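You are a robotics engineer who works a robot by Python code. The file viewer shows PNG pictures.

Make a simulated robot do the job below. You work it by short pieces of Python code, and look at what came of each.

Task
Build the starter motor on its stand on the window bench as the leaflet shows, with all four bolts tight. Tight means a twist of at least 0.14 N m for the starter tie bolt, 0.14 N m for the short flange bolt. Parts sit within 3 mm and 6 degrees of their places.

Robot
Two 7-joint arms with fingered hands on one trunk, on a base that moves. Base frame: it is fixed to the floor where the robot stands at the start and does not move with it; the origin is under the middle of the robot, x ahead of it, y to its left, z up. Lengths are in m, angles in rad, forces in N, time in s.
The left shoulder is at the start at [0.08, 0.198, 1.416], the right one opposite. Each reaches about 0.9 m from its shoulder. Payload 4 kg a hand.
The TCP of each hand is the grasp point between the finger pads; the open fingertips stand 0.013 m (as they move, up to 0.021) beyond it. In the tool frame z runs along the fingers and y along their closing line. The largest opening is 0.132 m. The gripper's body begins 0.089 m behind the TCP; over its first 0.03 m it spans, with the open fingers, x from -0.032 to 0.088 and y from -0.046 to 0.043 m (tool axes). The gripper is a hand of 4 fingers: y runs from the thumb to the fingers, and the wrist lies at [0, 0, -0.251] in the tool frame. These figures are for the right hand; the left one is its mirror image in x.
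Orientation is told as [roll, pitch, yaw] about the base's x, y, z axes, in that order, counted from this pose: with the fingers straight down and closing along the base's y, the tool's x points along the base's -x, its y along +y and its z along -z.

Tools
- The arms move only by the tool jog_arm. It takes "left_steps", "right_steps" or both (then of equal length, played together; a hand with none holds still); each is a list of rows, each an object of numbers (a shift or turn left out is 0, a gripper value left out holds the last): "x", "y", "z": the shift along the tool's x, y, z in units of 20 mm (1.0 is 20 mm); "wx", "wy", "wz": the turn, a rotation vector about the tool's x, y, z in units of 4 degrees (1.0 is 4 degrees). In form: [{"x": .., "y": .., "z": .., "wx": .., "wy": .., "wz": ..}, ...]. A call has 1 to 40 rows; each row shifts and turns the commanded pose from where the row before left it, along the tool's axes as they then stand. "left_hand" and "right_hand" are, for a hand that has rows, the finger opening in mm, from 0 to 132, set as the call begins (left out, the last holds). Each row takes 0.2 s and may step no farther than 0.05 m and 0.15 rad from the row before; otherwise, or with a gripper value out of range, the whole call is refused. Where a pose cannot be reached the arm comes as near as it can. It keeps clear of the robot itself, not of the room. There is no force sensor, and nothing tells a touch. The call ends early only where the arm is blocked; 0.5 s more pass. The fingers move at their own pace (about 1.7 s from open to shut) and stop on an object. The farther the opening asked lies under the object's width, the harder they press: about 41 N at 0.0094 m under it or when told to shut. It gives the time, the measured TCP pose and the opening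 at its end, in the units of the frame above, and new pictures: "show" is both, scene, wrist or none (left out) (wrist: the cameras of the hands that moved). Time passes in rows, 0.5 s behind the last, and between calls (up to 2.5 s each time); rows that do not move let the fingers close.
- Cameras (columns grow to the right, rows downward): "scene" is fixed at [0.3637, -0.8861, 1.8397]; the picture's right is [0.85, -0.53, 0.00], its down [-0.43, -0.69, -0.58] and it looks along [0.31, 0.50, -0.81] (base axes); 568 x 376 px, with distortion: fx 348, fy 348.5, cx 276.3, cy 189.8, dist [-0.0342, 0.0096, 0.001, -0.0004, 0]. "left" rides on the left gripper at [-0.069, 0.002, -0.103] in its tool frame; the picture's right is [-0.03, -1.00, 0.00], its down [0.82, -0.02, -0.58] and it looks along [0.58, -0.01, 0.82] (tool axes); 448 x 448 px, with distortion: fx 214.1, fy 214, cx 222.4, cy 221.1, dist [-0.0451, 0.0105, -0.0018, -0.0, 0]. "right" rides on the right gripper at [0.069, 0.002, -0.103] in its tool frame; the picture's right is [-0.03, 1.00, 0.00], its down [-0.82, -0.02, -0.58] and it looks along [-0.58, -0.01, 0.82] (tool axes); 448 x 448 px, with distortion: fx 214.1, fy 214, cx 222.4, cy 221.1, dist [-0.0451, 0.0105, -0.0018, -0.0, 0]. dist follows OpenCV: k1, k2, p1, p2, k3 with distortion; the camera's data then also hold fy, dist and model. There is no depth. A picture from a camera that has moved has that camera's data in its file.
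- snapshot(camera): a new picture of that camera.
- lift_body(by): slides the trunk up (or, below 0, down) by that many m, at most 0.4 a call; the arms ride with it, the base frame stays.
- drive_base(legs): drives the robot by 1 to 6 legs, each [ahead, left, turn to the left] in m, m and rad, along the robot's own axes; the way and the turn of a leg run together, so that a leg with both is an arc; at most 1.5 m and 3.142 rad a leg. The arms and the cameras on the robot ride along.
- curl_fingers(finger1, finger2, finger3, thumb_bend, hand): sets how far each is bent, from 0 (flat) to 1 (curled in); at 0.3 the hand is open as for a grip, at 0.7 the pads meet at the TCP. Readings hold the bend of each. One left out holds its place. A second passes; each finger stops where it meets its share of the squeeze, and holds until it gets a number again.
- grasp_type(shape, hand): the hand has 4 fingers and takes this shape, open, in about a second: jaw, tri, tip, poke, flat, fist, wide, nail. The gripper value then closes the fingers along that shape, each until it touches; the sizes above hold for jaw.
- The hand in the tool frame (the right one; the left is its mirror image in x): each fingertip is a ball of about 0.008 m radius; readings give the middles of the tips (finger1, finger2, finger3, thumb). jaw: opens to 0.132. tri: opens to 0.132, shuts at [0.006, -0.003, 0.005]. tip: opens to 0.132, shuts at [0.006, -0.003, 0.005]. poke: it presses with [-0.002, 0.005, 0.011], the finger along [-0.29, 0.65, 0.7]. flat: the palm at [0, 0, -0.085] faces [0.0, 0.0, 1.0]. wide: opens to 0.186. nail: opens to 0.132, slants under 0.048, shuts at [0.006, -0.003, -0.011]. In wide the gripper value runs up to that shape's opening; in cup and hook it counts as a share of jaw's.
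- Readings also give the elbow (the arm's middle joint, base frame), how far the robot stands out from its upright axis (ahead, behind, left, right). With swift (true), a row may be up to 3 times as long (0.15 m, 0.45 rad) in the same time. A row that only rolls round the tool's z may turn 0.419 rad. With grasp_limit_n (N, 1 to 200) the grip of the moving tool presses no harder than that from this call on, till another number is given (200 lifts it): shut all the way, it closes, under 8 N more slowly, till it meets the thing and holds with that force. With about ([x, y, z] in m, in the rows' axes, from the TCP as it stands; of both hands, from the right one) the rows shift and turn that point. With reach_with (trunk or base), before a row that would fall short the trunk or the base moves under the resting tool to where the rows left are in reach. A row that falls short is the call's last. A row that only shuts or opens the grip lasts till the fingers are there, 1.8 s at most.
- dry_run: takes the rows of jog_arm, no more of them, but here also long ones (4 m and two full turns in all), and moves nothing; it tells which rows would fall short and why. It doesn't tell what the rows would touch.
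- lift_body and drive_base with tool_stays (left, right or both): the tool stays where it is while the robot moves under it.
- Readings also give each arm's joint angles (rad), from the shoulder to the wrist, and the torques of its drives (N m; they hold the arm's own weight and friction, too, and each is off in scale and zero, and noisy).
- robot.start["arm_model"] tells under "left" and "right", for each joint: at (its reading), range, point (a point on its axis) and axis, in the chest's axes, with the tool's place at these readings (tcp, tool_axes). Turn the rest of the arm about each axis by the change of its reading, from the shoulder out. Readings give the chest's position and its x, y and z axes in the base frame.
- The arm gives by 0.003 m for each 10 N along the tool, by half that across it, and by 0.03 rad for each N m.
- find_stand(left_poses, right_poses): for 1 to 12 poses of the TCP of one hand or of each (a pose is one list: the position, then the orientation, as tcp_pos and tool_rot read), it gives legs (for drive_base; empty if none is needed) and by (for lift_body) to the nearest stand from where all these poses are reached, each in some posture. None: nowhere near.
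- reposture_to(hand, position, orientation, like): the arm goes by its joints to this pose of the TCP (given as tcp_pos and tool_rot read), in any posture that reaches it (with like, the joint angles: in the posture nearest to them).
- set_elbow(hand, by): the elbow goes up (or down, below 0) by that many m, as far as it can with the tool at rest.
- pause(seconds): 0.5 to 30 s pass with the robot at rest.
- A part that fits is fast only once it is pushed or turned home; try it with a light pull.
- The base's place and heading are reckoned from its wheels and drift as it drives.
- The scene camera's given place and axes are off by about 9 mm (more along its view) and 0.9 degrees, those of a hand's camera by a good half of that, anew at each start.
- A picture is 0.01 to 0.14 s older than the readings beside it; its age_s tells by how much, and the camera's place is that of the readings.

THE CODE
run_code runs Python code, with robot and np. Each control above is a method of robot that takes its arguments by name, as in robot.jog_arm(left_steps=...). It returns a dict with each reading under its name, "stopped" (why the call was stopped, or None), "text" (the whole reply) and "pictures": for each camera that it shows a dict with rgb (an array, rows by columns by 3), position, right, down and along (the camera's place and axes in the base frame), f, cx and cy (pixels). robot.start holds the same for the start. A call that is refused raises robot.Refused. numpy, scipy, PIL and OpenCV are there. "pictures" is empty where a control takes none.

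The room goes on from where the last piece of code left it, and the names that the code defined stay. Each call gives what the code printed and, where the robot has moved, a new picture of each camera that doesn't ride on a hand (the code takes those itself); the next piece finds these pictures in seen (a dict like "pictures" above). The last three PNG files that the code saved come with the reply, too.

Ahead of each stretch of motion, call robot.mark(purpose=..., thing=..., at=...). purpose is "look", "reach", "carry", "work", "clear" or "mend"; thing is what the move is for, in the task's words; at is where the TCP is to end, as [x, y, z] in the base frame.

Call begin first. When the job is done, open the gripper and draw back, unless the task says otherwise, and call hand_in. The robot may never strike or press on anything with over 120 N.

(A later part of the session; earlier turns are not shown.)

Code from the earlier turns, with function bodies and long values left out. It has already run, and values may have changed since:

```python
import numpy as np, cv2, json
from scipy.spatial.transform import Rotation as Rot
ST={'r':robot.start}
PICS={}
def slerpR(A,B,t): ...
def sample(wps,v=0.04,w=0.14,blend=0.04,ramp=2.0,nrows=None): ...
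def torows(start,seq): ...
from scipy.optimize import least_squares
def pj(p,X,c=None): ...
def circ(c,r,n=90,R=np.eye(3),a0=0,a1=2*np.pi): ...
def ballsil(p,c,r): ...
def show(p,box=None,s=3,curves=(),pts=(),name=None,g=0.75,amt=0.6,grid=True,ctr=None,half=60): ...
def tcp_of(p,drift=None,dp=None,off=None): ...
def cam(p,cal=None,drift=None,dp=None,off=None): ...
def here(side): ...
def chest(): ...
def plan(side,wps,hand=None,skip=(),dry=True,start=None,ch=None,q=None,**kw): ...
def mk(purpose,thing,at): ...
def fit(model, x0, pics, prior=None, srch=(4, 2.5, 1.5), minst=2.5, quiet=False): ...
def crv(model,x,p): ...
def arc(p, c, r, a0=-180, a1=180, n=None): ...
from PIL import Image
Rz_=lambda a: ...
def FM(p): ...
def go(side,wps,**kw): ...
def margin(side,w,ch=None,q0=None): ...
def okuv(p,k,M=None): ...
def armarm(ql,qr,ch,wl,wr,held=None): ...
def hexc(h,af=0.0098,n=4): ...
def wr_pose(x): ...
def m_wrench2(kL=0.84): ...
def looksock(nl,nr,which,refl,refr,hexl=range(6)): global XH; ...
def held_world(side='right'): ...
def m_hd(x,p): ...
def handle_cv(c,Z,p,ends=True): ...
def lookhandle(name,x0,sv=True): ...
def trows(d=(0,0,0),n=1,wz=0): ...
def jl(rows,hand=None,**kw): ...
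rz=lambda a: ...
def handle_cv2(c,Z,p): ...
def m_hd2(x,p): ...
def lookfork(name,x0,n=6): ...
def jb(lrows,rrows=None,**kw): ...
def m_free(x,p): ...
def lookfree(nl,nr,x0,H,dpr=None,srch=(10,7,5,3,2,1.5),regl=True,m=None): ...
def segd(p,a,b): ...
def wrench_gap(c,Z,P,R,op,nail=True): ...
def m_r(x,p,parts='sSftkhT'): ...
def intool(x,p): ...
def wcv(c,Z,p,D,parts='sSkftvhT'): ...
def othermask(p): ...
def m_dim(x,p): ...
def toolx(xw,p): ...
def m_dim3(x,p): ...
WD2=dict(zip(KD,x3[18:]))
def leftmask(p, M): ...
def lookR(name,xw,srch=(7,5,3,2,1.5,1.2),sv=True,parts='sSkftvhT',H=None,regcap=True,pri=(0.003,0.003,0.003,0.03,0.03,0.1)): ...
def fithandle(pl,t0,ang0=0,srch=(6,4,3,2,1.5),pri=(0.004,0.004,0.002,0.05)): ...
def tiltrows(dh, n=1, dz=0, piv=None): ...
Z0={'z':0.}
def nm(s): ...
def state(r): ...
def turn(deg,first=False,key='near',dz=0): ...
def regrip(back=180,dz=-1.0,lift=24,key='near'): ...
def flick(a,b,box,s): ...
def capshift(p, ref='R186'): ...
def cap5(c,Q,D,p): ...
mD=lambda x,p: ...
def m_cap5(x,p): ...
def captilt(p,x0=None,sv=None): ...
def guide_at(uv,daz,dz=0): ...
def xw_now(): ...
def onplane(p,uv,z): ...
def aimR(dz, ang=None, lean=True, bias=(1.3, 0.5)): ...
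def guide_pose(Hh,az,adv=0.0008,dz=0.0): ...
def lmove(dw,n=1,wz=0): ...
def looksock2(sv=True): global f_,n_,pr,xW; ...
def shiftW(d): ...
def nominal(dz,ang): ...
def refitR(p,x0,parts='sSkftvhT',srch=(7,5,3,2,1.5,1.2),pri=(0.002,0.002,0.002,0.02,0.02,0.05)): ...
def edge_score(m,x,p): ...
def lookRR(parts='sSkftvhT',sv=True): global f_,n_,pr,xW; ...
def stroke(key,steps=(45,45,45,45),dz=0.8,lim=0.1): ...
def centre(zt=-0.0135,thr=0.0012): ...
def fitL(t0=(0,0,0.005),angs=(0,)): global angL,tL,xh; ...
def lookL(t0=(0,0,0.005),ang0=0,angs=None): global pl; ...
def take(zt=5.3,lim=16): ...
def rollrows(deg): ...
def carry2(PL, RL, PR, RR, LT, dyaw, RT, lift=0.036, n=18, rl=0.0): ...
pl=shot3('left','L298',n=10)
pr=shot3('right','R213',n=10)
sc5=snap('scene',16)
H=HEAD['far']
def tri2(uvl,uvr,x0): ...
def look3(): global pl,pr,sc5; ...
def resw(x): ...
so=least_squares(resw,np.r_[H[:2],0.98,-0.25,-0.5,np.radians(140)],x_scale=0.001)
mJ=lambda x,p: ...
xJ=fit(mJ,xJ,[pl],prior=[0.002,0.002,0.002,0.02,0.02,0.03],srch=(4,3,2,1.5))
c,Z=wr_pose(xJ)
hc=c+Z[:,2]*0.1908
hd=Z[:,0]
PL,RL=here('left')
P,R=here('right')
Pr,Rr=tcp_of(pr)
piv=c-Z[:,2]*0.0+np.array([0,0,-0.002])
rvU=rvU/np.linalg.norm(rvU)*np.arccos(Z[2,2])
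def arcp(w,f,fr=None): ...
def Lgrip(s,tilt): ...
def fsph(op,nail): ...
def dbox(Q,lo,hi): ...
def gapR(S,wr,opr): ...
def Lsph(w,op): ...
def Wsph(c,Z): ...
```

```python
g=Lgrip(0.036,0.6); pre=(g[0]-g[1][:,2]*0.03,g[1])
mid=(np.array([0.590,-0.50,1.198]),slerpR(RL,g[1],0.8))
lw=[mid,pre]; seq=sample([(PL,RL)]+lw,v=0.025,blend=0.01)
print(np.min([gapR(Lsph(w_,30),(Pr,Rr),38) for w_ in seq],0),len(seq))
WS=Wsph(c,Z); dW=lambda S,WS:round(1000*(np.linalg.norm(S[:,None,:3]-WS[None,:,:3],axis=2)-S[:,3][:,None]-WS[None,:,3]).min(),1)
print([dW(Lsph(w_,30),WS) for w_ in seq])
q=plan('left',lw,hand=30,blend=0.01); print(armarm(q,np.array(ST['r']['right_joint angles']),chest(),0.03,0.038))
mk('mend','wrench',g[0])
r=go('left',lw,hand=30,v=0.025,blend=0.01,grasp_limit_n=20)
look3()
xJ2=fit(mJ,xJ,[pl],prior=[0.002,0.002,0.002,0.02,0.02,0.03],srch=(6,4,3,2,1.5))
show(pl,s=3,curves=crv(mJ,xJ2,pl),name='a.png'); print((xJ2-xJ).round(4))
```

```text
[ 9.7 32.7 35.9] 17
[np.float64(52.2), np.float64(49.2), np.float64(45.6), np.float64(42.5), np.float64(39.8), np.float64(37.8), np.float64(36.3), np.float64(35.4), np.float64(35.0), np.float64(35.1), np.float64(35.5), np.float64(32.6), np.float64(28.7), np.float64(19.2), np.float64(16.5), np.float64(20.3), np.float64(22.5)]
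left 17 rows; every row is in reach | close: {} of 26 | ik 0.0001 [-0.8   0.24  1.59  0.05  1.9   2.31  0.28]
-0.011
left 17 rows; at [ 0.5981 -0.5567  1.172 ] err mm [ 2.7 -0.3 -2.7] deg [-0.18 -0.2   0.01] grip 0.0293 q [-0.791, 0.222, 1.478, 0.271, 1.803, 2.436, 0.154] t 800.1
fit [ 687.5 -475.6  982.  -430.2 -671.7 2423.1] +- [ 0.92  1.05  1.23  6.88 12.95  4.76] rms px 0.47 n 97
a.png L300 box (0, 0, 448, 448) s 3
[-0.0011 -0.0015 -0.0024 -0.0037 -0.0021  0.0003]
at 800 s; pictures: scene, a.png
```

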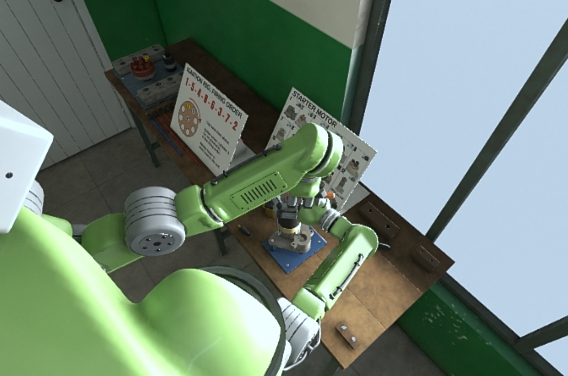

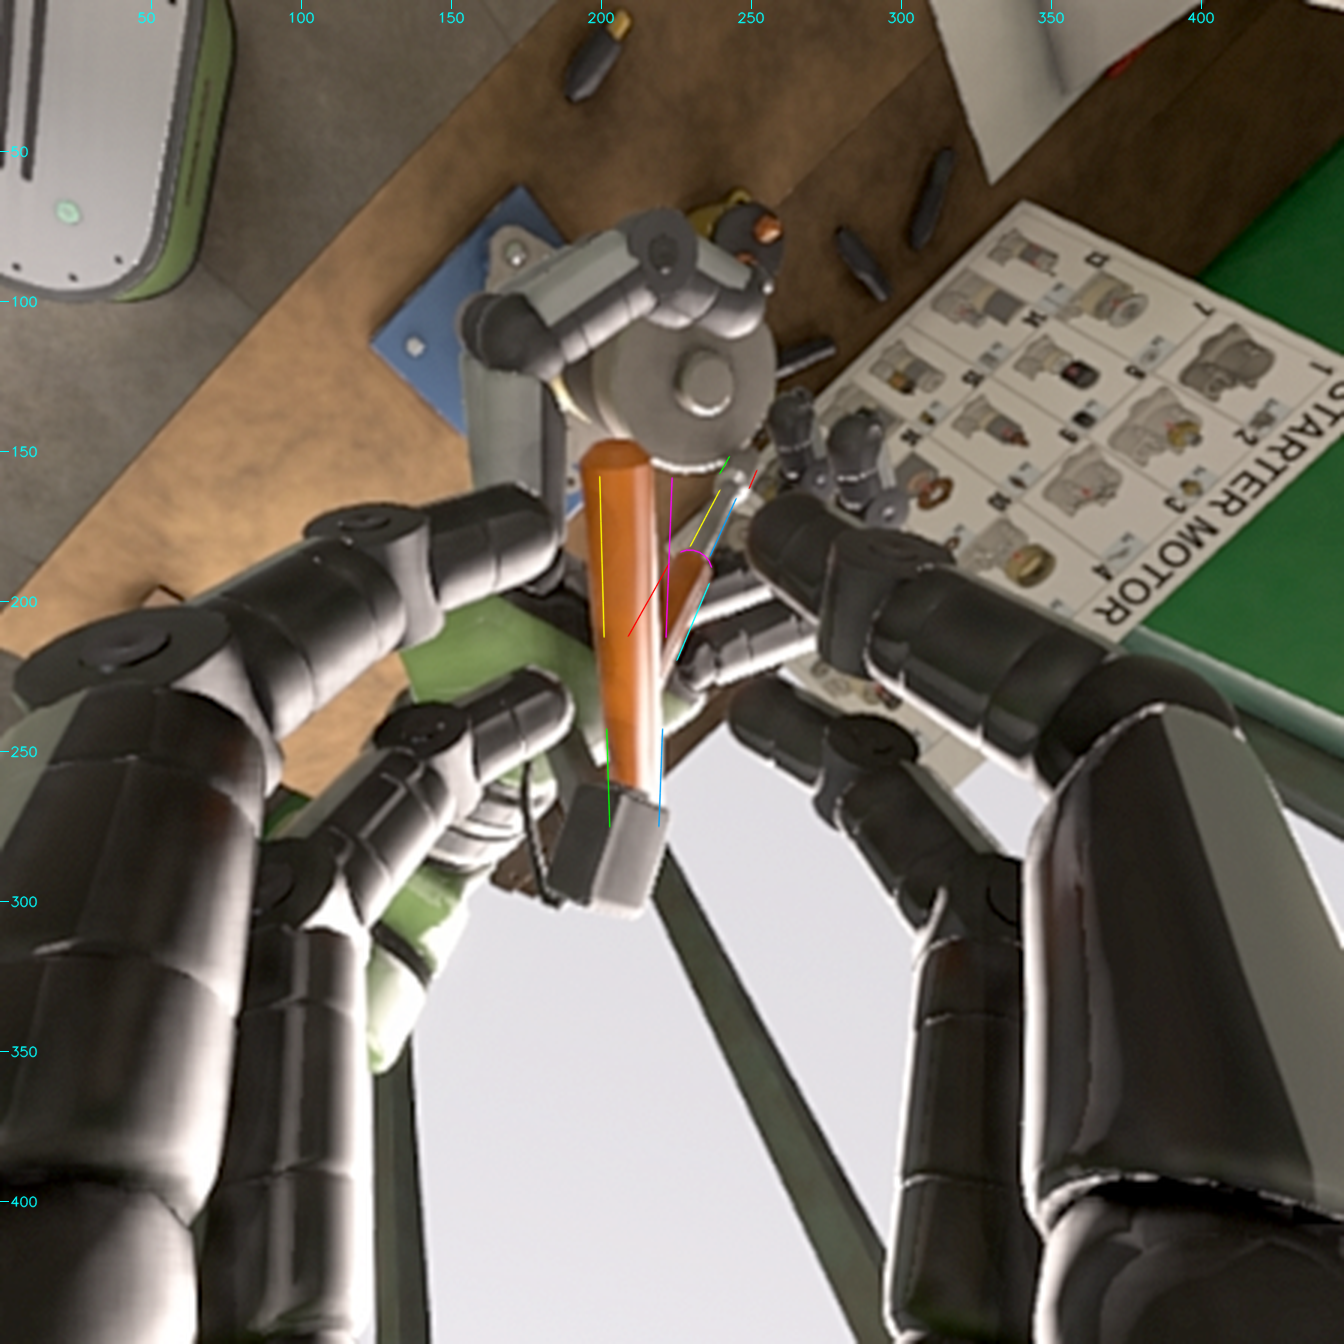

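```python
print(np.abs(PICS['R214']['rgb'].astype(float)-pr['rgb']).mean())
WD3=dict(WD2,rv=0.0072,rh=0.0072,rf=0.0038,hl=0.057)
pA=PICS['L299']
def hend(c,Z,p):
    o=Z.T@(cam(p)[0]-c); M=np.array([[0,0,1.],[1,0,0],[0,1,0]]); qh={'_o':M.T@(o-[0,0,0.1908])}
    return [(arc(qh,[0,0,0.0595],0.0046,130,230,6)@M.T+[0,0,0.1908])@Z.T+c]
def mJ2(x,p):
    c,Z=wr_pose(x); M=FM(p).copy()
    if p is pl: M[258:]=255; M[185:258,218:222]=0
    return [okuv(p,k,M) for k in wcv(c,Z,p,WD3,'sfth')+hend(c,Z,p)]
best=None
for da in (-0.06,-0.03,0,0.03,0.06):
    x0=xJ2.copy(); x0[5]+=da; x=fit(mJ2,x0,[pl],prior=[0.002,0.002,0.002,0.02,0.02,0.03],srch=(6,4,3,2,1.5),quiet=True); s=edge_score(mJ2,x,pl); print(da,round(s),(x-xJ).round(4))
    if best is None or s>best[0]: best=(s,x)
xJ3=fit(mJ2,best[1],[pl,pA],prior=[0.003,0.003,0.003,0.02,0.02,0.03],srch=(5,4,3,2,1.5)); xJ2=best[1]
Pl,Rl=tcp_of(pl)
for x in (xJ,xJ2,xJ3):
    c_,Z_=wr_pose(x); print([(Rl.T@(c_+Z_[:,2]*0.1908+Z_[:,0]*s-Pl)*1000).round(1).tolist() for s in (0.018,0.054)])
Image.fromarray(np.hstack([show(pl,box=(170,130,280,310),s=7,curves=crv(mJ2,x,pl)) for x in (xJ2,xJ3)])).save('a.png')
```

```text
14.63055876647534
-0.06 1483 [-0.0021 -0.0016 -0.0019  0.0082 -0.0052 -0.0013]
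-0.03 1805 [-0.0025 -0.0006 -0.0006  0.0016 -0.0282  0.052 ]
0 1814 [-0.0024 -0.0007 -0.0007  0.0012 -0.0276  0.0526]
0.03 1806 [-0.0024 -0.0007 -0.0007  0.0018 -0.0272  0.0537]
0.06 1806 [-0.0024 -0.0007 -0.0008  0.0023 -0.0265  0.0547]
fit [ 688.4 -473.   980.8 -434.4 -712.6 2479.2] +- [0.36 0.6  0.45 2.85 7.25 3.17] rms px 0.48 n 153
[[15.3, 0.5, 31.8], [-20.7, 0.4, 31.6]]
[[16.5, 5.2, 32.2], [-19.5, 7.0, 32.0]]
[[17.6, 5.2, 36.2], [-18.4, 7.1, 36.0]]
at 800 s; pictures: a.png
```

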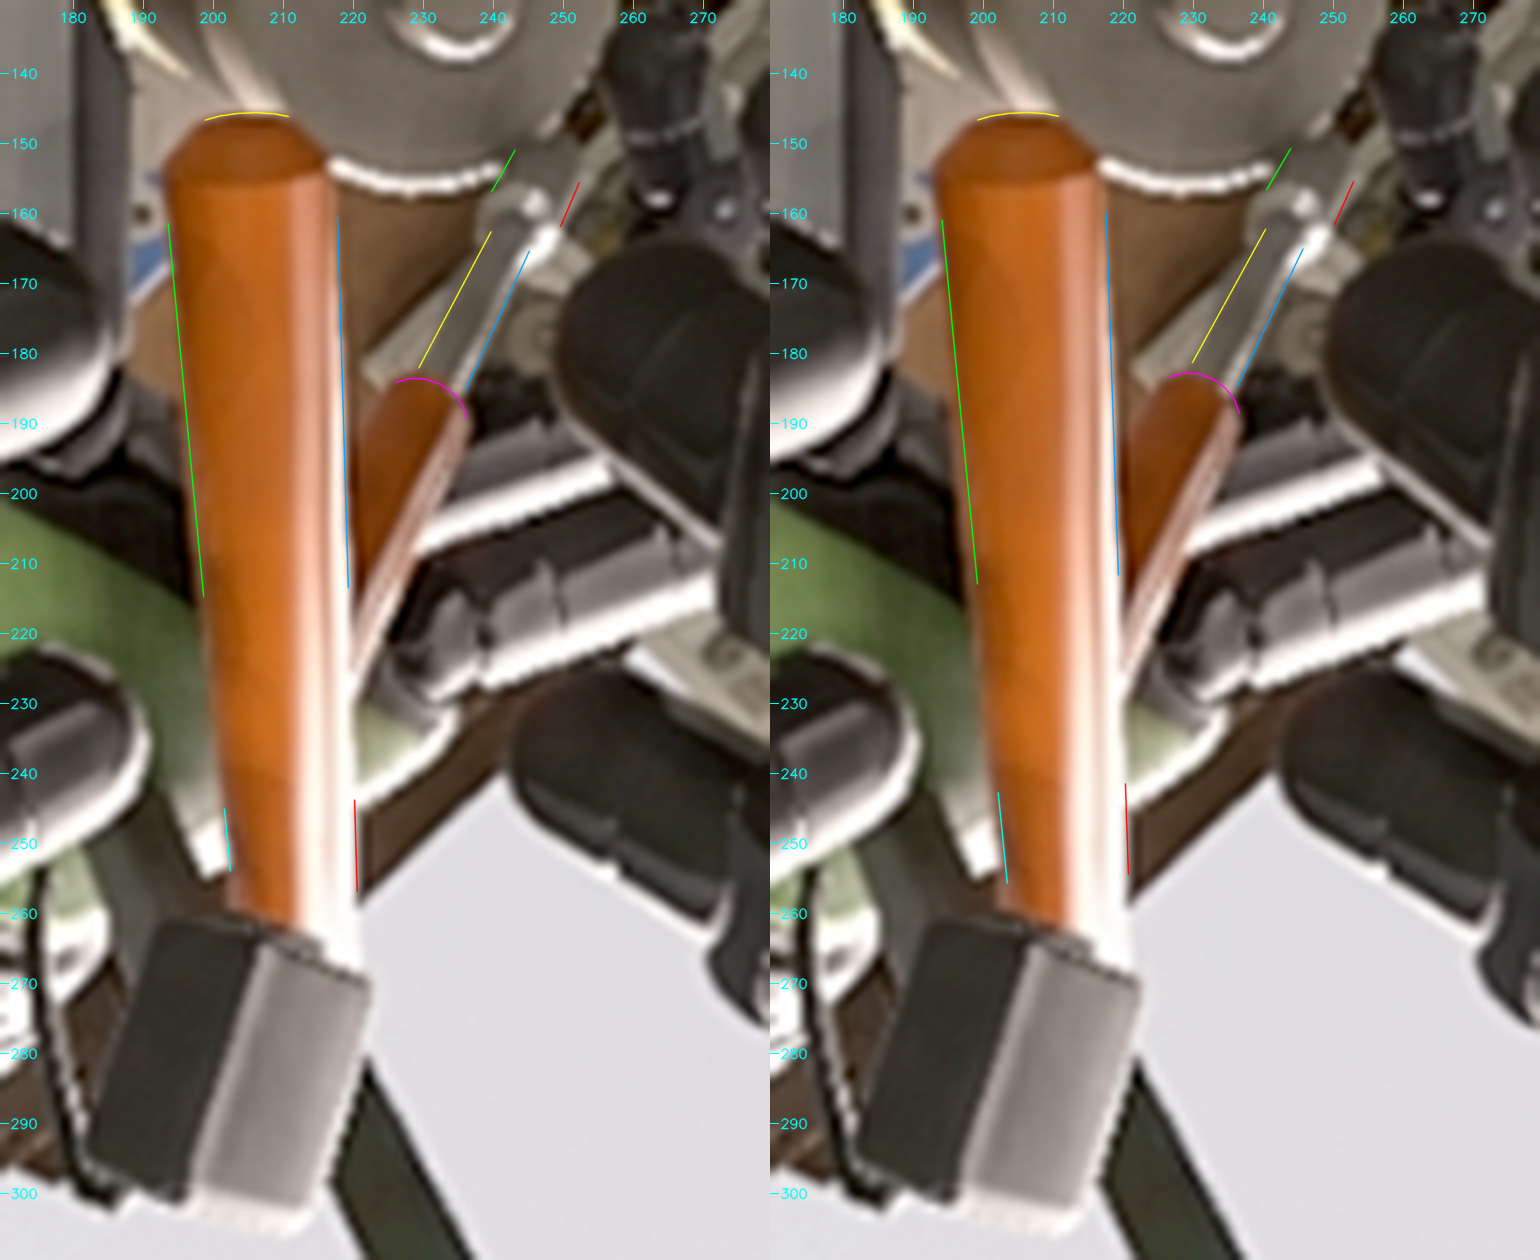

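```python
Image.fromarray(np.hstack([show(p,s=2,curves=[k for k in wcv(*wr_pose(x),p,WD3,'hT')]+[circ(wr_pose(x)[0],0.0001,4)]) for p,x in ((PICS['R214'],xJ),(pr,xJ2))])).save('a.png')
for x in (xJ,xJ2,xJ3):
    c_,Z_=wr_pose(x); Pr,Rr=tcp_of(pr); print((Rr.T@(c_+Z_[:,2]*0.1908-Pr)*1000).round(1),(Rr.T@Z_[:,0]).round(2),gapR(Wsph(c_,Z_),(Pr,Rr),38))
print(ST['r']['right_joint torques'],ST['r']['left_joint torques'])
show(sc5,box=(265,150,365,230),s=10,name='c.png',curves=wcv(*wr_pose(xJ2),sc5,WD3,'hT'))
```

```text
[ 52.4   2.2 -96.7] [ 0.07 -0.65  0.76] [-1.4 -6.1 -2. ]
[ 50.6   0.2 -99.7] [ 0.06 -0.69  0.73] [ 0.2 -7.  -1.4]
[ 46.8   1.9 -99.4] [ 0.06 -0.69  0.72] [ 4. -7. -2.]
[-0.74, 10.86, 11.28, 6.04, 1.21, 0.42, 0.05] [-0.27, 18.05, 13.98, 4.95, -0.5, -0.62, 0.12]
c.png S box (265, 150, 365, 230) s 10
at 800 s; pictures: a.png, c.png
```

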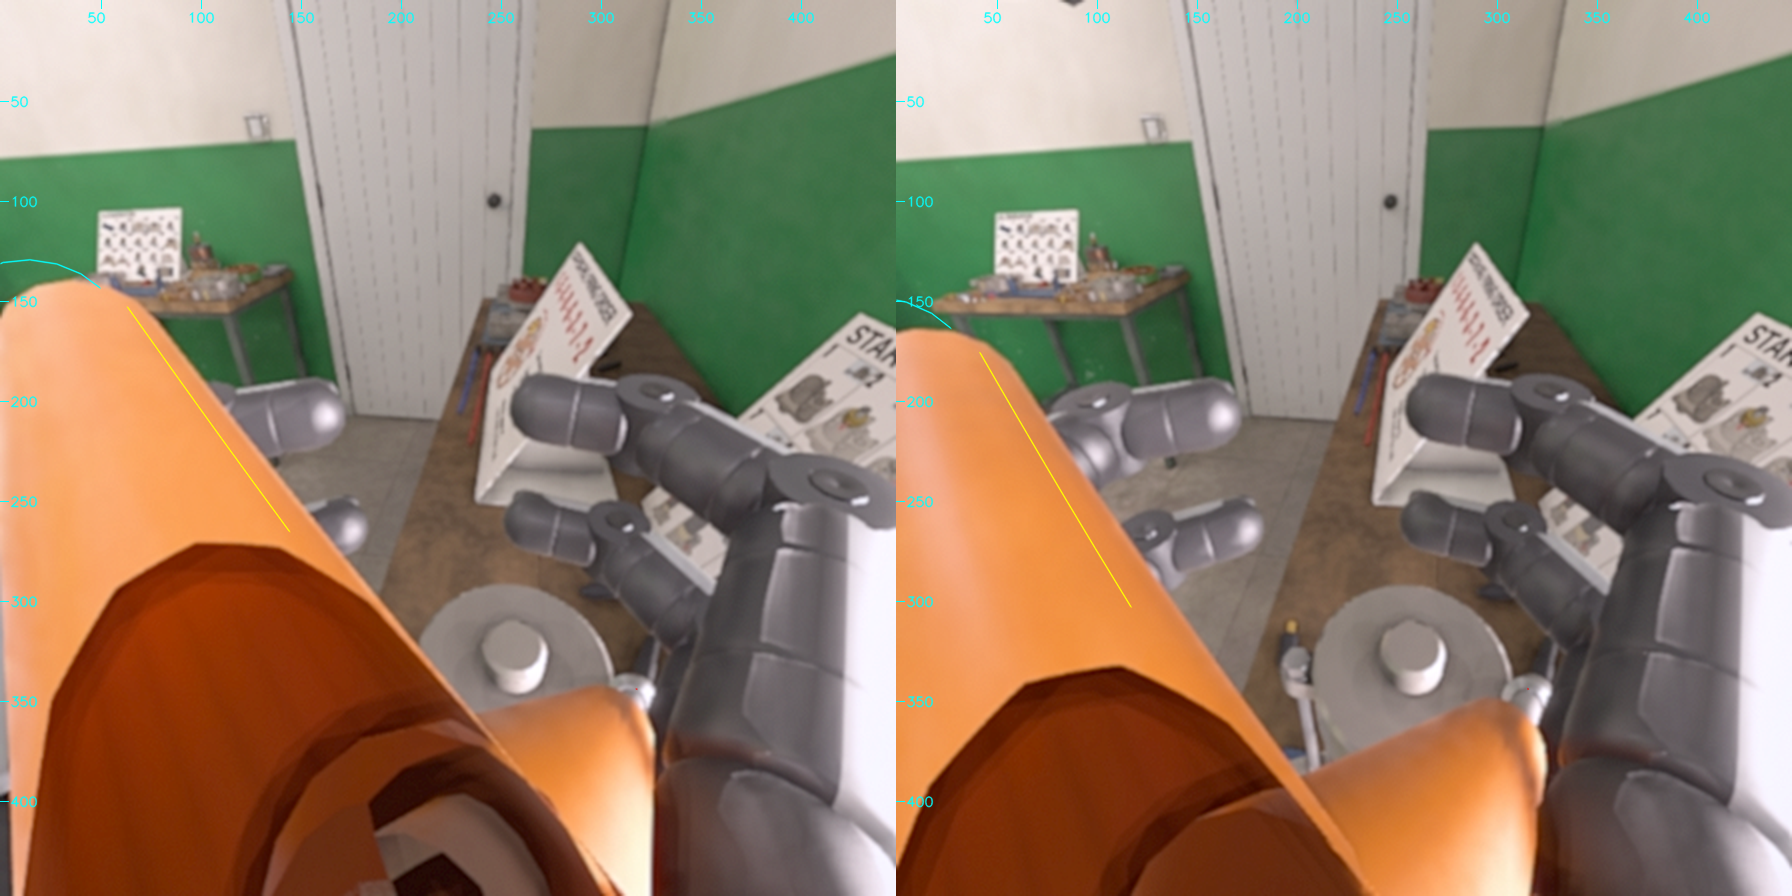

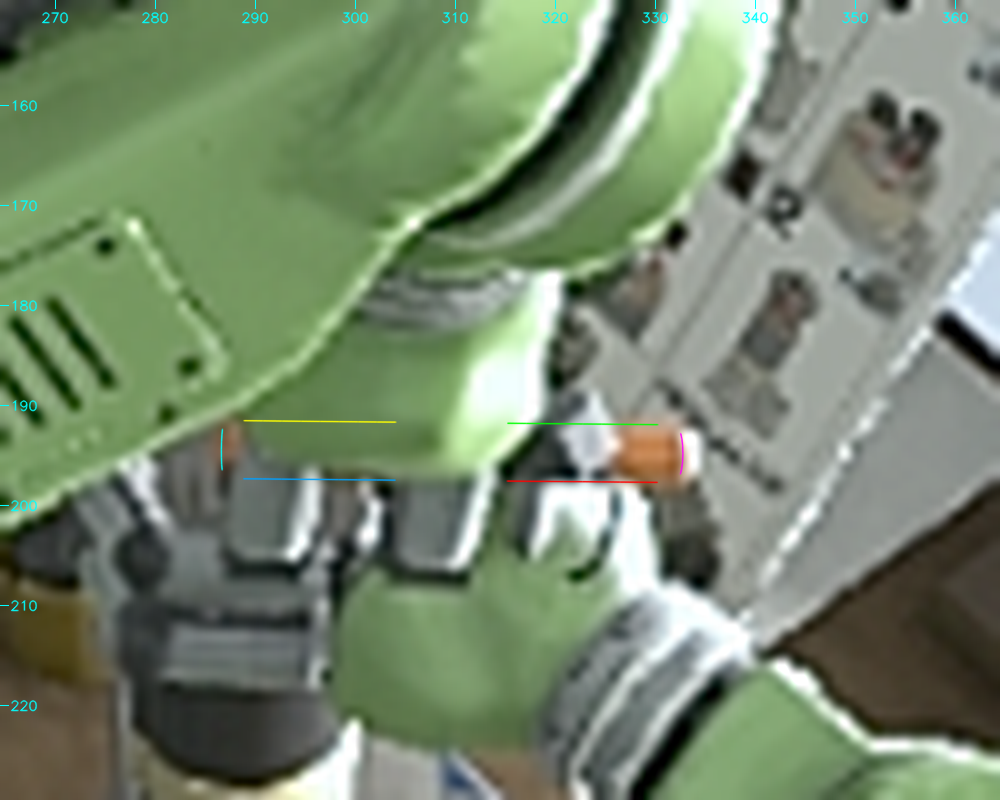

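```python
xJ=xJ2.copy(); d=np.array([-1.0,6.4,28.3]); gw=(Pl+Rl@d*1e-3,Rl@Rz_(np.radians(-2.9))); print(gapR(Lsph(gw,26),(Pr,Rr),38),gapR(Lsph(gw,13),(Pr,Rr),38))
rows=[dict(x=-0.5/20,y=4.4/20,z=9/20,wz=-2.9/4),dict(x=-0.5/20,y=2.0/20,z=12/20),dict(z=7.3/20)]
r=jl(rows,hand=26); print(r['left_joint torques'],r['right_joint torques'])
look3()
def mJ3(x,p):
    c,Z=wr_pose(x); M=FM(p).copy(); M[275:]=255
    return [okuv(p,k,M) for k in wcv(c,Z,p,WD3,'sfth')+hend(c,Z,p)]
xJ=fit(mJ3,xJ,[pl],prior=[0.002,0.002,0.002,0.02,0.02,0.03],srch=(6,4,3,2,1.5)); Pl,Rl=tcp_of(pl); c_,Z_=wr_pose(xJ)
print([(Rl.T@(c_+Z_[:,2]*0.1908+Z_[:,0]*s-Pl)*1000).round(1).tolist() for s in (0.018,0.054)])
Image.fromarray(np.hstack([show(pl,box=(112,100,336,324),s=4,curves=crv(mJ3,xJ,pl)),show(pr,s=2,curves=[ballsil(pr,Pl+Rl@t,0.008) for t in pl['tips']]+wcv(c_,Z_,pr,WD3,'hT'))])).save('a.png')
```

```text
[12.6  3.1  6.5] [7.9 5.4 8.4]
[-0.21, 18.5, 13.68, 4.45, -0.68, -0.47, 0.04] [-0.75, 10.49, 11.19, 5.86, 1.12, 0.39, 0.05]
fit [ 684.3 -475.2  984.7 -441.2 -695.6 2477.9] +- [0.9  0.67 0.92 5.4  7.74 5.52] rms px 0.38 n 45
[[15.1, 1.3, 3.0], [-20.9, 1.4, 3.2]]
at 802 s; pictures: scene, a.png
```

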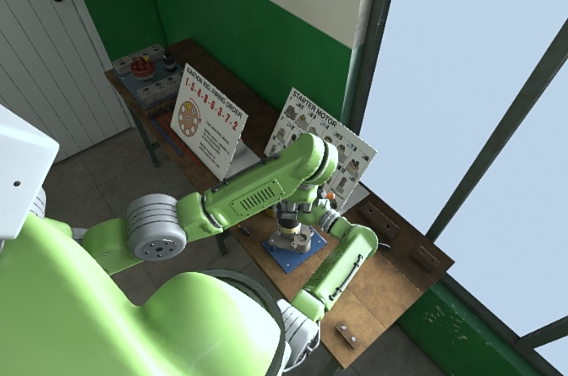

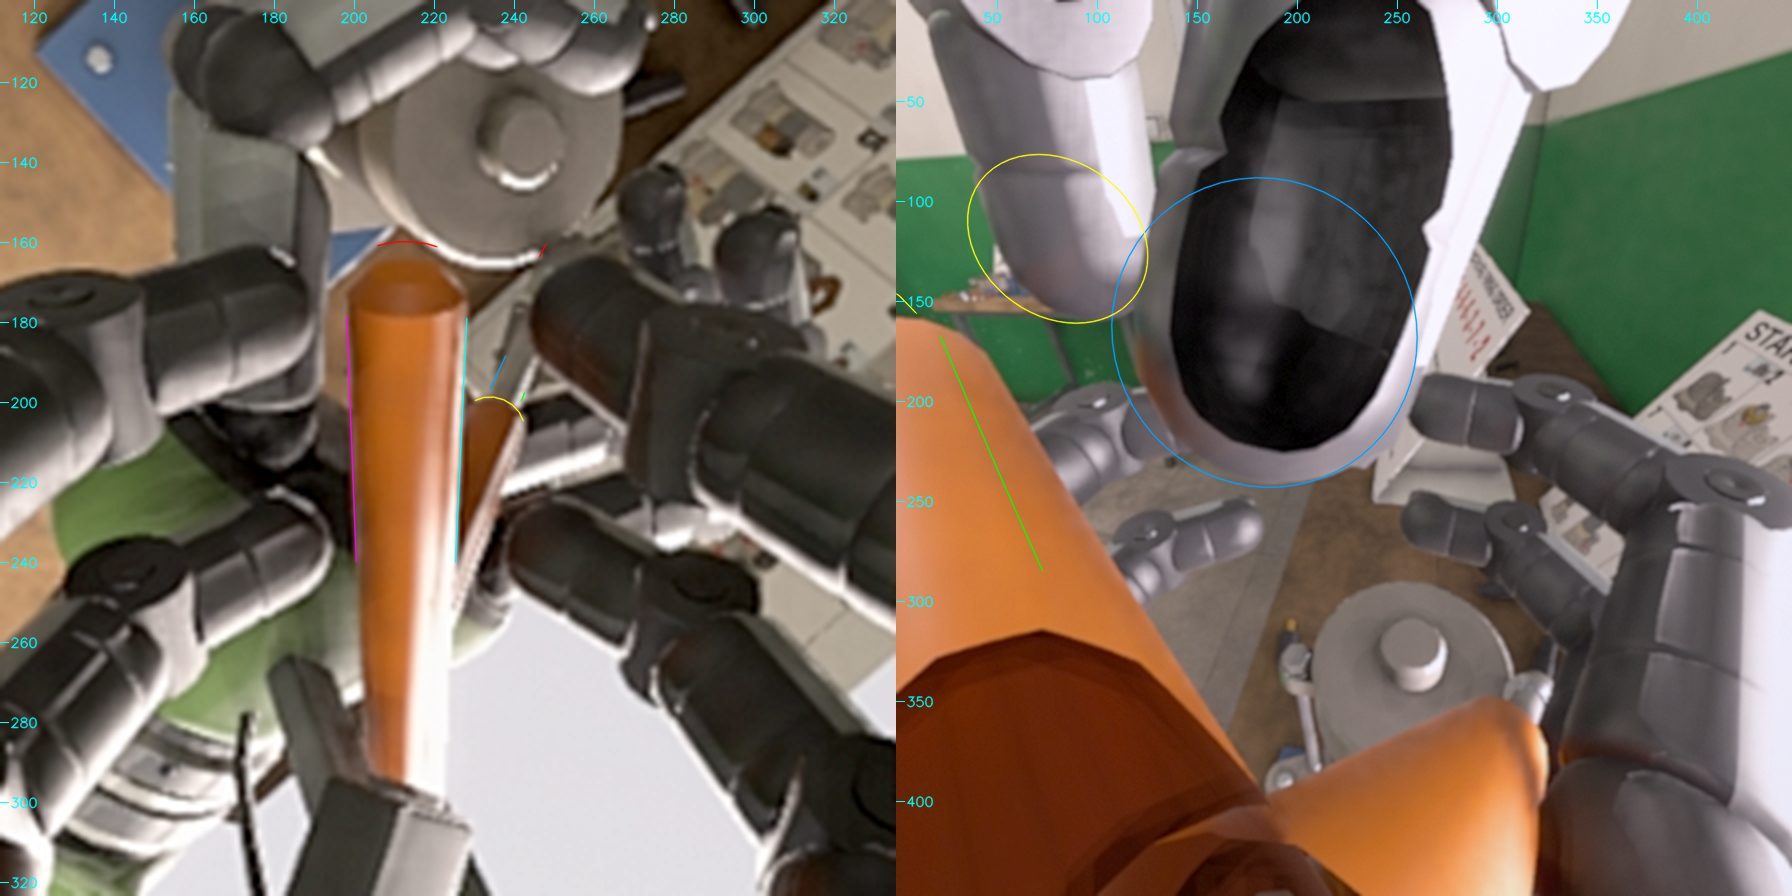

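```python
def ray(p,uv):
    o=cam(p)[0]; so=least_squares(lambda d:np.r_[pj(p,o+0.1*d/np.linalg.norm(d))[0]-uv,np.linalg.norm(d)-1],cam(p)[1][:,2]); return o,so.x/np.linalg.norm(so.x)
RY=[(ray(pr,np.array(k,float)),'h') for k in ((46,180),(98,250),(150,330),(186,388))]+[(ray(pr,np.array(k,float)),'v') for k in ((215,390),(280,356),(324,385),(322,440))]
RY+=[(ray(pl,np.array(k,float)),'h') for k in ((198.3,180),(228,180),(200.5,240),(226,240),(202.5,280),(223.5,280))]+[(ray(pl,np.array(k,float)),'v') for k in ((242.5,205),(232,245))]
def resj(x):
    c,Z=wr_pose(x); out=[]
    for (o,d),k in RY:
        a,u=(c+Z[:,2]*0.1908,Z[:,0]) if k=='h' else (c,Z[:,2]); n=np.cross(d,u); n/=np.linalg.norm(n); out.append((abs((o-a)@n)-x[6])/0.0003)
    e=c+Z[:,2]*0.1908+Z[:,0]*0.0595
    return np.r_[out,(x[:3]-[0.687,-0.4745,0.983])/0.003,(x[6]-0.007)/0.0003,(pj(pl,e)[0]-[213,167.5])/1.5,(pj(pl,c+Z[:,2]*0.1257)[0]-[235,205])/2]
so=least_squares(resj,np.r_[xJ,0.007],x_scale=0.001); print(so.fun.round(1),so.x.round(4)); xJ=so.x[:6]; c_,Z_=wr_pose(xJ)
print([(Rl.T@(c_+Z_[:,2]*0.1908+Z_[:,0]*s-Pl)*1000).round(1).tolist() for s in (0.018,0.054)],(pl['tips']*1000).round(1).tolist())
```

```text
[-0.3  2.3  1.4  0.3 -0.3 -1.2 -1.  -1.2  0.2 -1.7  1.1 -0.6  0.9 -2.3 -0.6  5.6 -0.4 -0.5 -2.1  2.8  0.5  0.5 -0.8  0.3] [ 0.6859 -0.4759  0.9767 -0.4088 -0.6818  2.4832  0.0078]
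[[19.8, 1.0, 9.5], [-16.2, 1.3, 9.3]] [[-17.6, 21.1, 4.6], [18.4, 20.7, 4.7], [18.0, -20.9, 5.3], [-17.6, -20.1, 5.1]]
at 802 s; pictures: none, as the robot has not moved
```

```python
for rr_ in (0.007,0.0075):
    def resh(x):
        a=Pl+Rl@np.array([0,x[0],x[1]]); u=Rl@np.array([1,x[2],x[3]]); out=[]
        for (o,d),k in RY:
            if k!='h': continue
            n=np.cross(d,u); n/=np.linalg.norm(n); out.append((abs((o-a)@n)-rr_)/(0.0002 if np.linalg.norm(o-cam(pr)[0])<0.01 else 0.0003))
        return np.r_[out,x[3]/0.05]
    so=least_squares(resh,[0.001,0.005,0,0],x_scale=0.001); print(rr_,so.fun.round(1),(so.x*1000).round(1))
Image.fromarray(np.hstack([show(pl,box=(180,150,260,310),s=7,pts=[(198.3,180),(228,180),(200.5,240),(226,240),(202.5,280),(223.5,280)]),show(pr,box=(0,128,240,448),s=3.5 and 3,pts=[(46,180),(98,250),(150,330),(186,388)]).repeat(1,0)[:960].copy() if False else np.pad(show(pr,box=(0,128,240,448),s=3,pts=[(46,180),(98,250),(150,330),(186,388)]),((0,160),(0,0),(0,0)))])).save('a.png')
```

```text
0.007 [-1.3  3.6  2.1  0.3  4.3  1.5  4.8  3.2  4.3  1.8  0.2] [ 1.2 12.9 -5.6  8. ]
0.0075 [-1.3  2.9  1.2 -0.6  1.7  0.3  2.4  1.9  2.1  0.6  0.4] [ 1.4 12.  -6.  18.1]
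at 802 s; pictures: a.png
```

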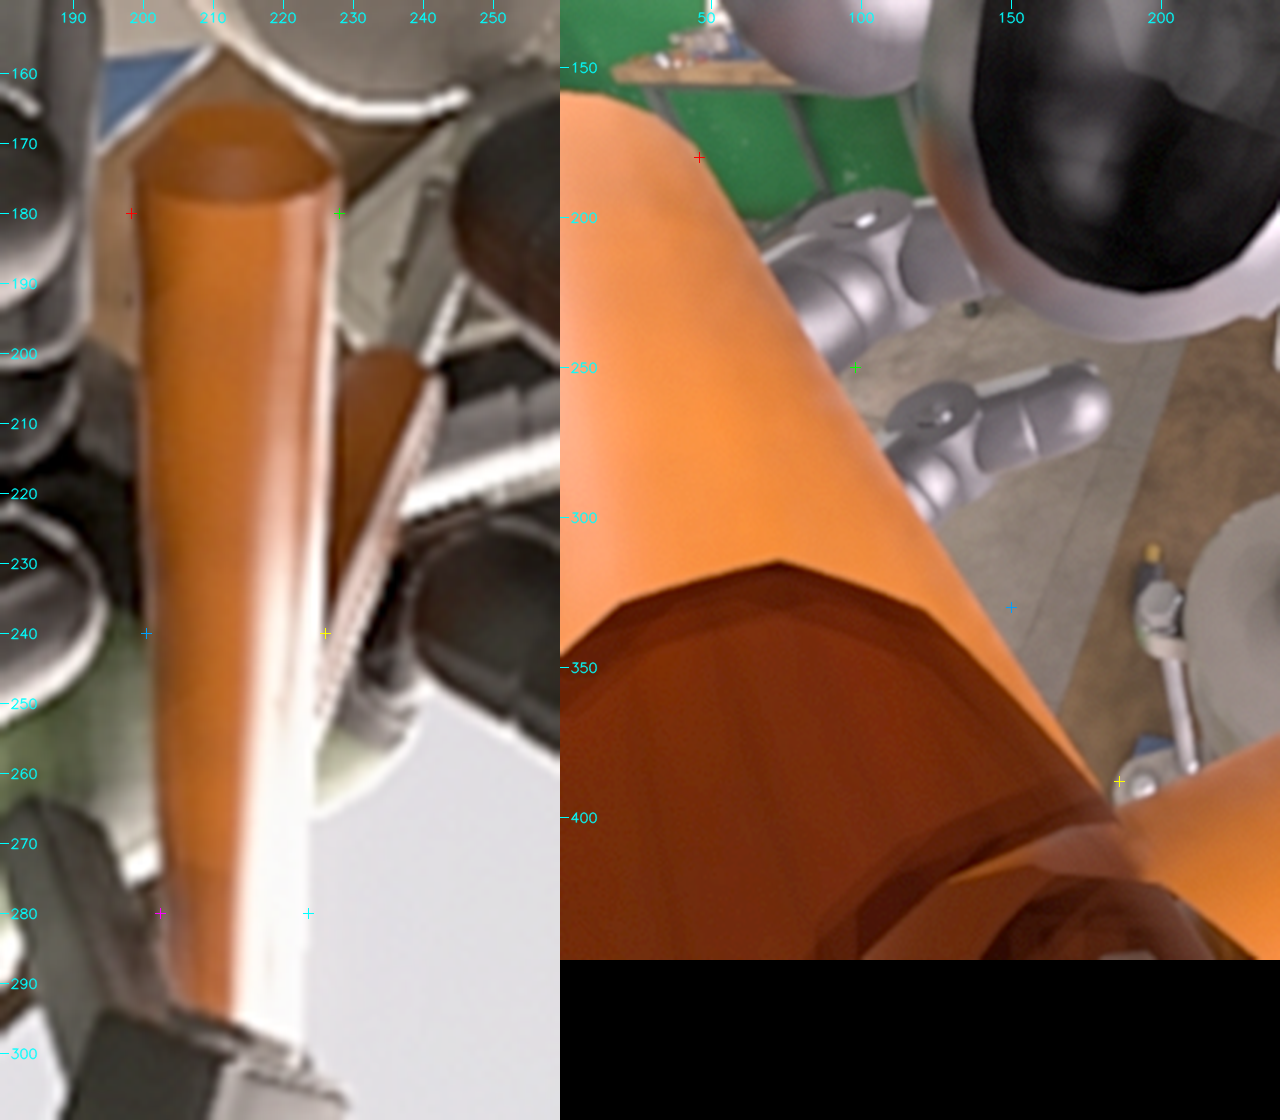

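```python
RY=[(ray(pr,np.array(k,float)),'h') for k in ((47,184),(90,250),(122,300),(155,353),(179,389))]+[(ray(pl,np.array(k,float)),'h') for k in ((198.8,180),(227.8,180),(200.5,240),(225.4,240),(202.3,280),(223.2,280))]
for rr_ in (0.0072,0.0076):
    so=least_squares(resh,[0.001,0.005,0,0],x_scale=0.001); print(rr_,so.fun.round(1),(so.x*1000).round(1))
for d in ((0,1,0),(5,1,5),(5,1,6.5),(4,1,6)):
    gw=(Pl+Rl@np.array(d)*1e-3,Rl); print(d,gapR(Lsph(gw,26),(Pr,Rr),38),gapR(Lsph(gw,20),(Pr,Rr),38),gapR(Lsph(gw,13),(Pr,Rr),38))
```

```text
0.0072 [-0.7  1.1  1.1  0.3  0.3  1.7  0.8  2.8  1.8  2.4  1.2  0.1] [ 1.4 11.3 -3.5  6.3]
0.0076 [-0.7  0.7  0.6 -0.1 -0.2 -0.4 -0.3  0.9  0.7  0.6  0.2  0.3] [ 1.5 10.5 -3.6 12.7]
(0, 1, 0) [14.   2.8  6.4] [11.8  3.9  7.2] [9.2 5.1 8.2]
(5, 1, 5) [12.3 -2.1  1.3] [10.5 -1.1  2. ] [8.5 0.1 3.2]
(5, 1, 6.5) [12.8 -3.5 -0.2] [11.1 -2.5  0.5] [ 9.  -1.3  1.8]
(4, 1, 6) [13.3 -3.   0.3] [11.6 -2.   1. ] [ 9.6 -0.8  2.3]
at 802 s; pictures: none, as the robot has not moved
```

```python
ax=Pl+Rl@np.array([0.005,0.0015,0.0107]); Rn=Rl@Rot.from_rotvec([np.radians(-10),0,0]).as_matrix(); gw=(ax-Rn[:,2]*0.0045,Rn)
print(gapR(Lsph(gw,22),(Pr,Rr),38),gapR(Lsph(gw,13),(Pr,Rr),38))
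r=jl(torows((Pl,Rl),sample([(Pl,Rl),gw],nrows=3)),hand=22); print(r['left_joint torques'],r['right_joint torques'])
look3(); Pl,Rl=tcp_of(pl); Pr,Rr=tcp_of(pr); print((Rl.T@(ax-Pl)*1000).round(1))
hl_=lambda r_:[np.array([[x,0,0.0045] for x in np.linspace(-0.022,0.03,6)])]
def hsil(p,a,u,r_=0.0076,s=(-0.024,0.03)):
    o=cam(p)[0]; w=(o-a)-u*((o-a)@u); d=np.linalg.norm(w); w/=d; n=np.cross(u,w); al=np.arccos(r_/d)
    return [np.array([a+u*t+r_*(np.cos(al)*w+sg*np.sin(al)*n) for t in np.linspace(*s,12)]) for sg in(-1,1)]
a=Pl+Rl[:,2]*0.0045
Image.fromarray(np.hstack([show(pl,box=(112,100,336,324),s=4,curves=hsil(pl,a,Rl[:,0])),show(pr,s=2,curves=[ballsil(pr,Pl+Rl@t,0.008) for t in pl['tips']]+hsil(pr,a,Rl[:,0],s=(-0.024,0.02)))])).save('a.png')
```

```text
[10.7  0.4  3.7] [7.6 1.2 4.2]
[-0.19, 18.83, 14.32, 4.79, -0.4, -0.32, 0.09] [-0.69, 10.11, 11.43, 6.11, 1.26, 0.41, 0.04]
[ 0.5 -0.8  3.6]
at 803 s; pictures: scene, a.png
```

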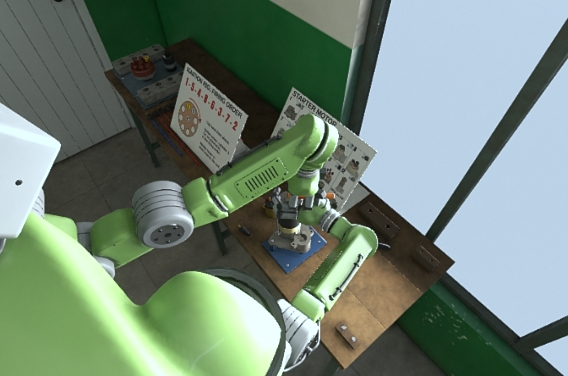

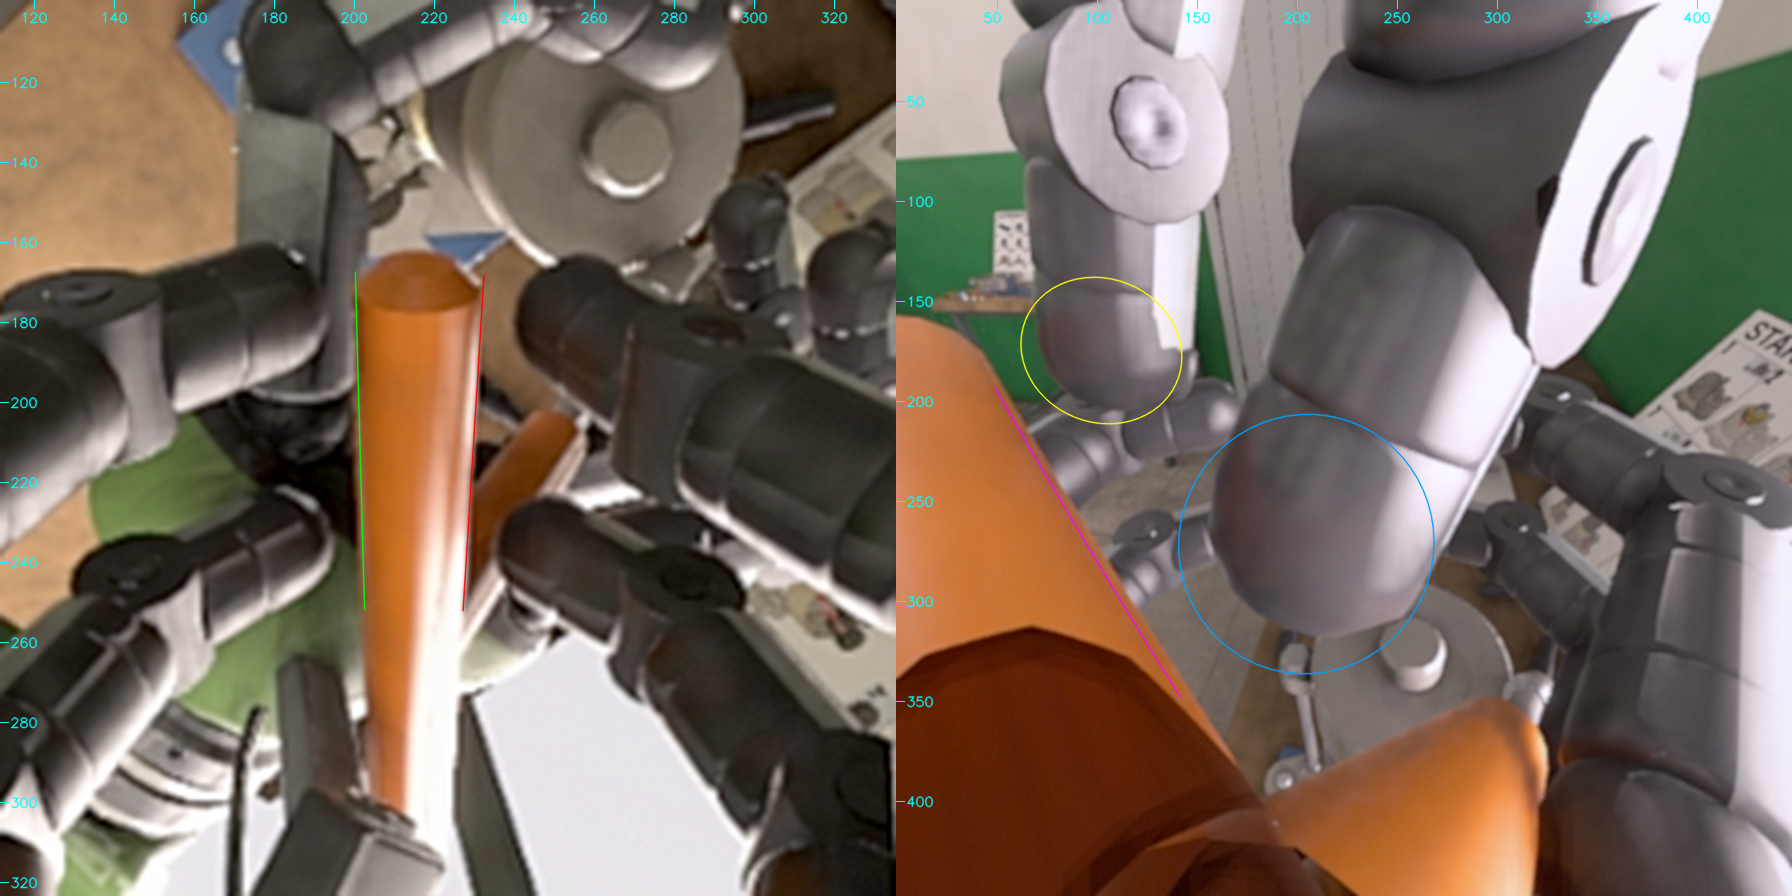

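```python
r=jl([Z0],hand=12.0,grasp_limit_n=20); state(r); print(r['left_joint torques'])
look3(); Pl,Rl=tcp_of(pl); Pr,Rr=tcp_of(pr); a=Pl+Rl[:,2]*0.0045
def resk(x):
    c,Z=wr_pose(x); hc=c+Z[:,2]*0.1908; q=Rl.T@(hc-Pl); u=Rl.T@Z[:,0]
    return np.r_[(q[1]+0.0003)/0.0005,(q[2]-0.0045)/0.001,(q[0]-0.0345)/0.002,u[1]/0.01,u[2]/0.02,(x[:3]-[0.688,-0.4745,0.981])/0.003,(pj(pl,c+Z[:,2]*0.1257)[0]-[251,208])/2]
so=least_squares(resk,xJ,x_scale=0.001); xJ=so.x; print(so.fun.round(1),xJ.round(4))
Image.fromarray(np.hstack([show(pl,box=(112,100,336,324),s=4,curves=wcv(*wr_pose(xJ),pl,dict(WD3,rh=0.0076),'sftvh')),show(pr,s=2,curves=hsil(pr,a,Rl[:,0],s=(-0.024,0.02)))])).save('a.png')
```

```text
tau7 0.05 j7 0.162 finger twist 2.1 tips y [ 10.8  12.  -11.4 -12.9] z [2.6 4.4 4.1 3.2]
[-0.49, 20.47, 15.22, 5.17, -0.3, -0.19, 0.05]
[-0.  -0.4 -0.2  0.1 -0.2  0.6  0.8 -1.  -0.5  0.1] [ 0.6899 -0.472   0.9781 -0.447  -0.7365  2.476 ]
at 804 s; pictures: scene, a.png
```

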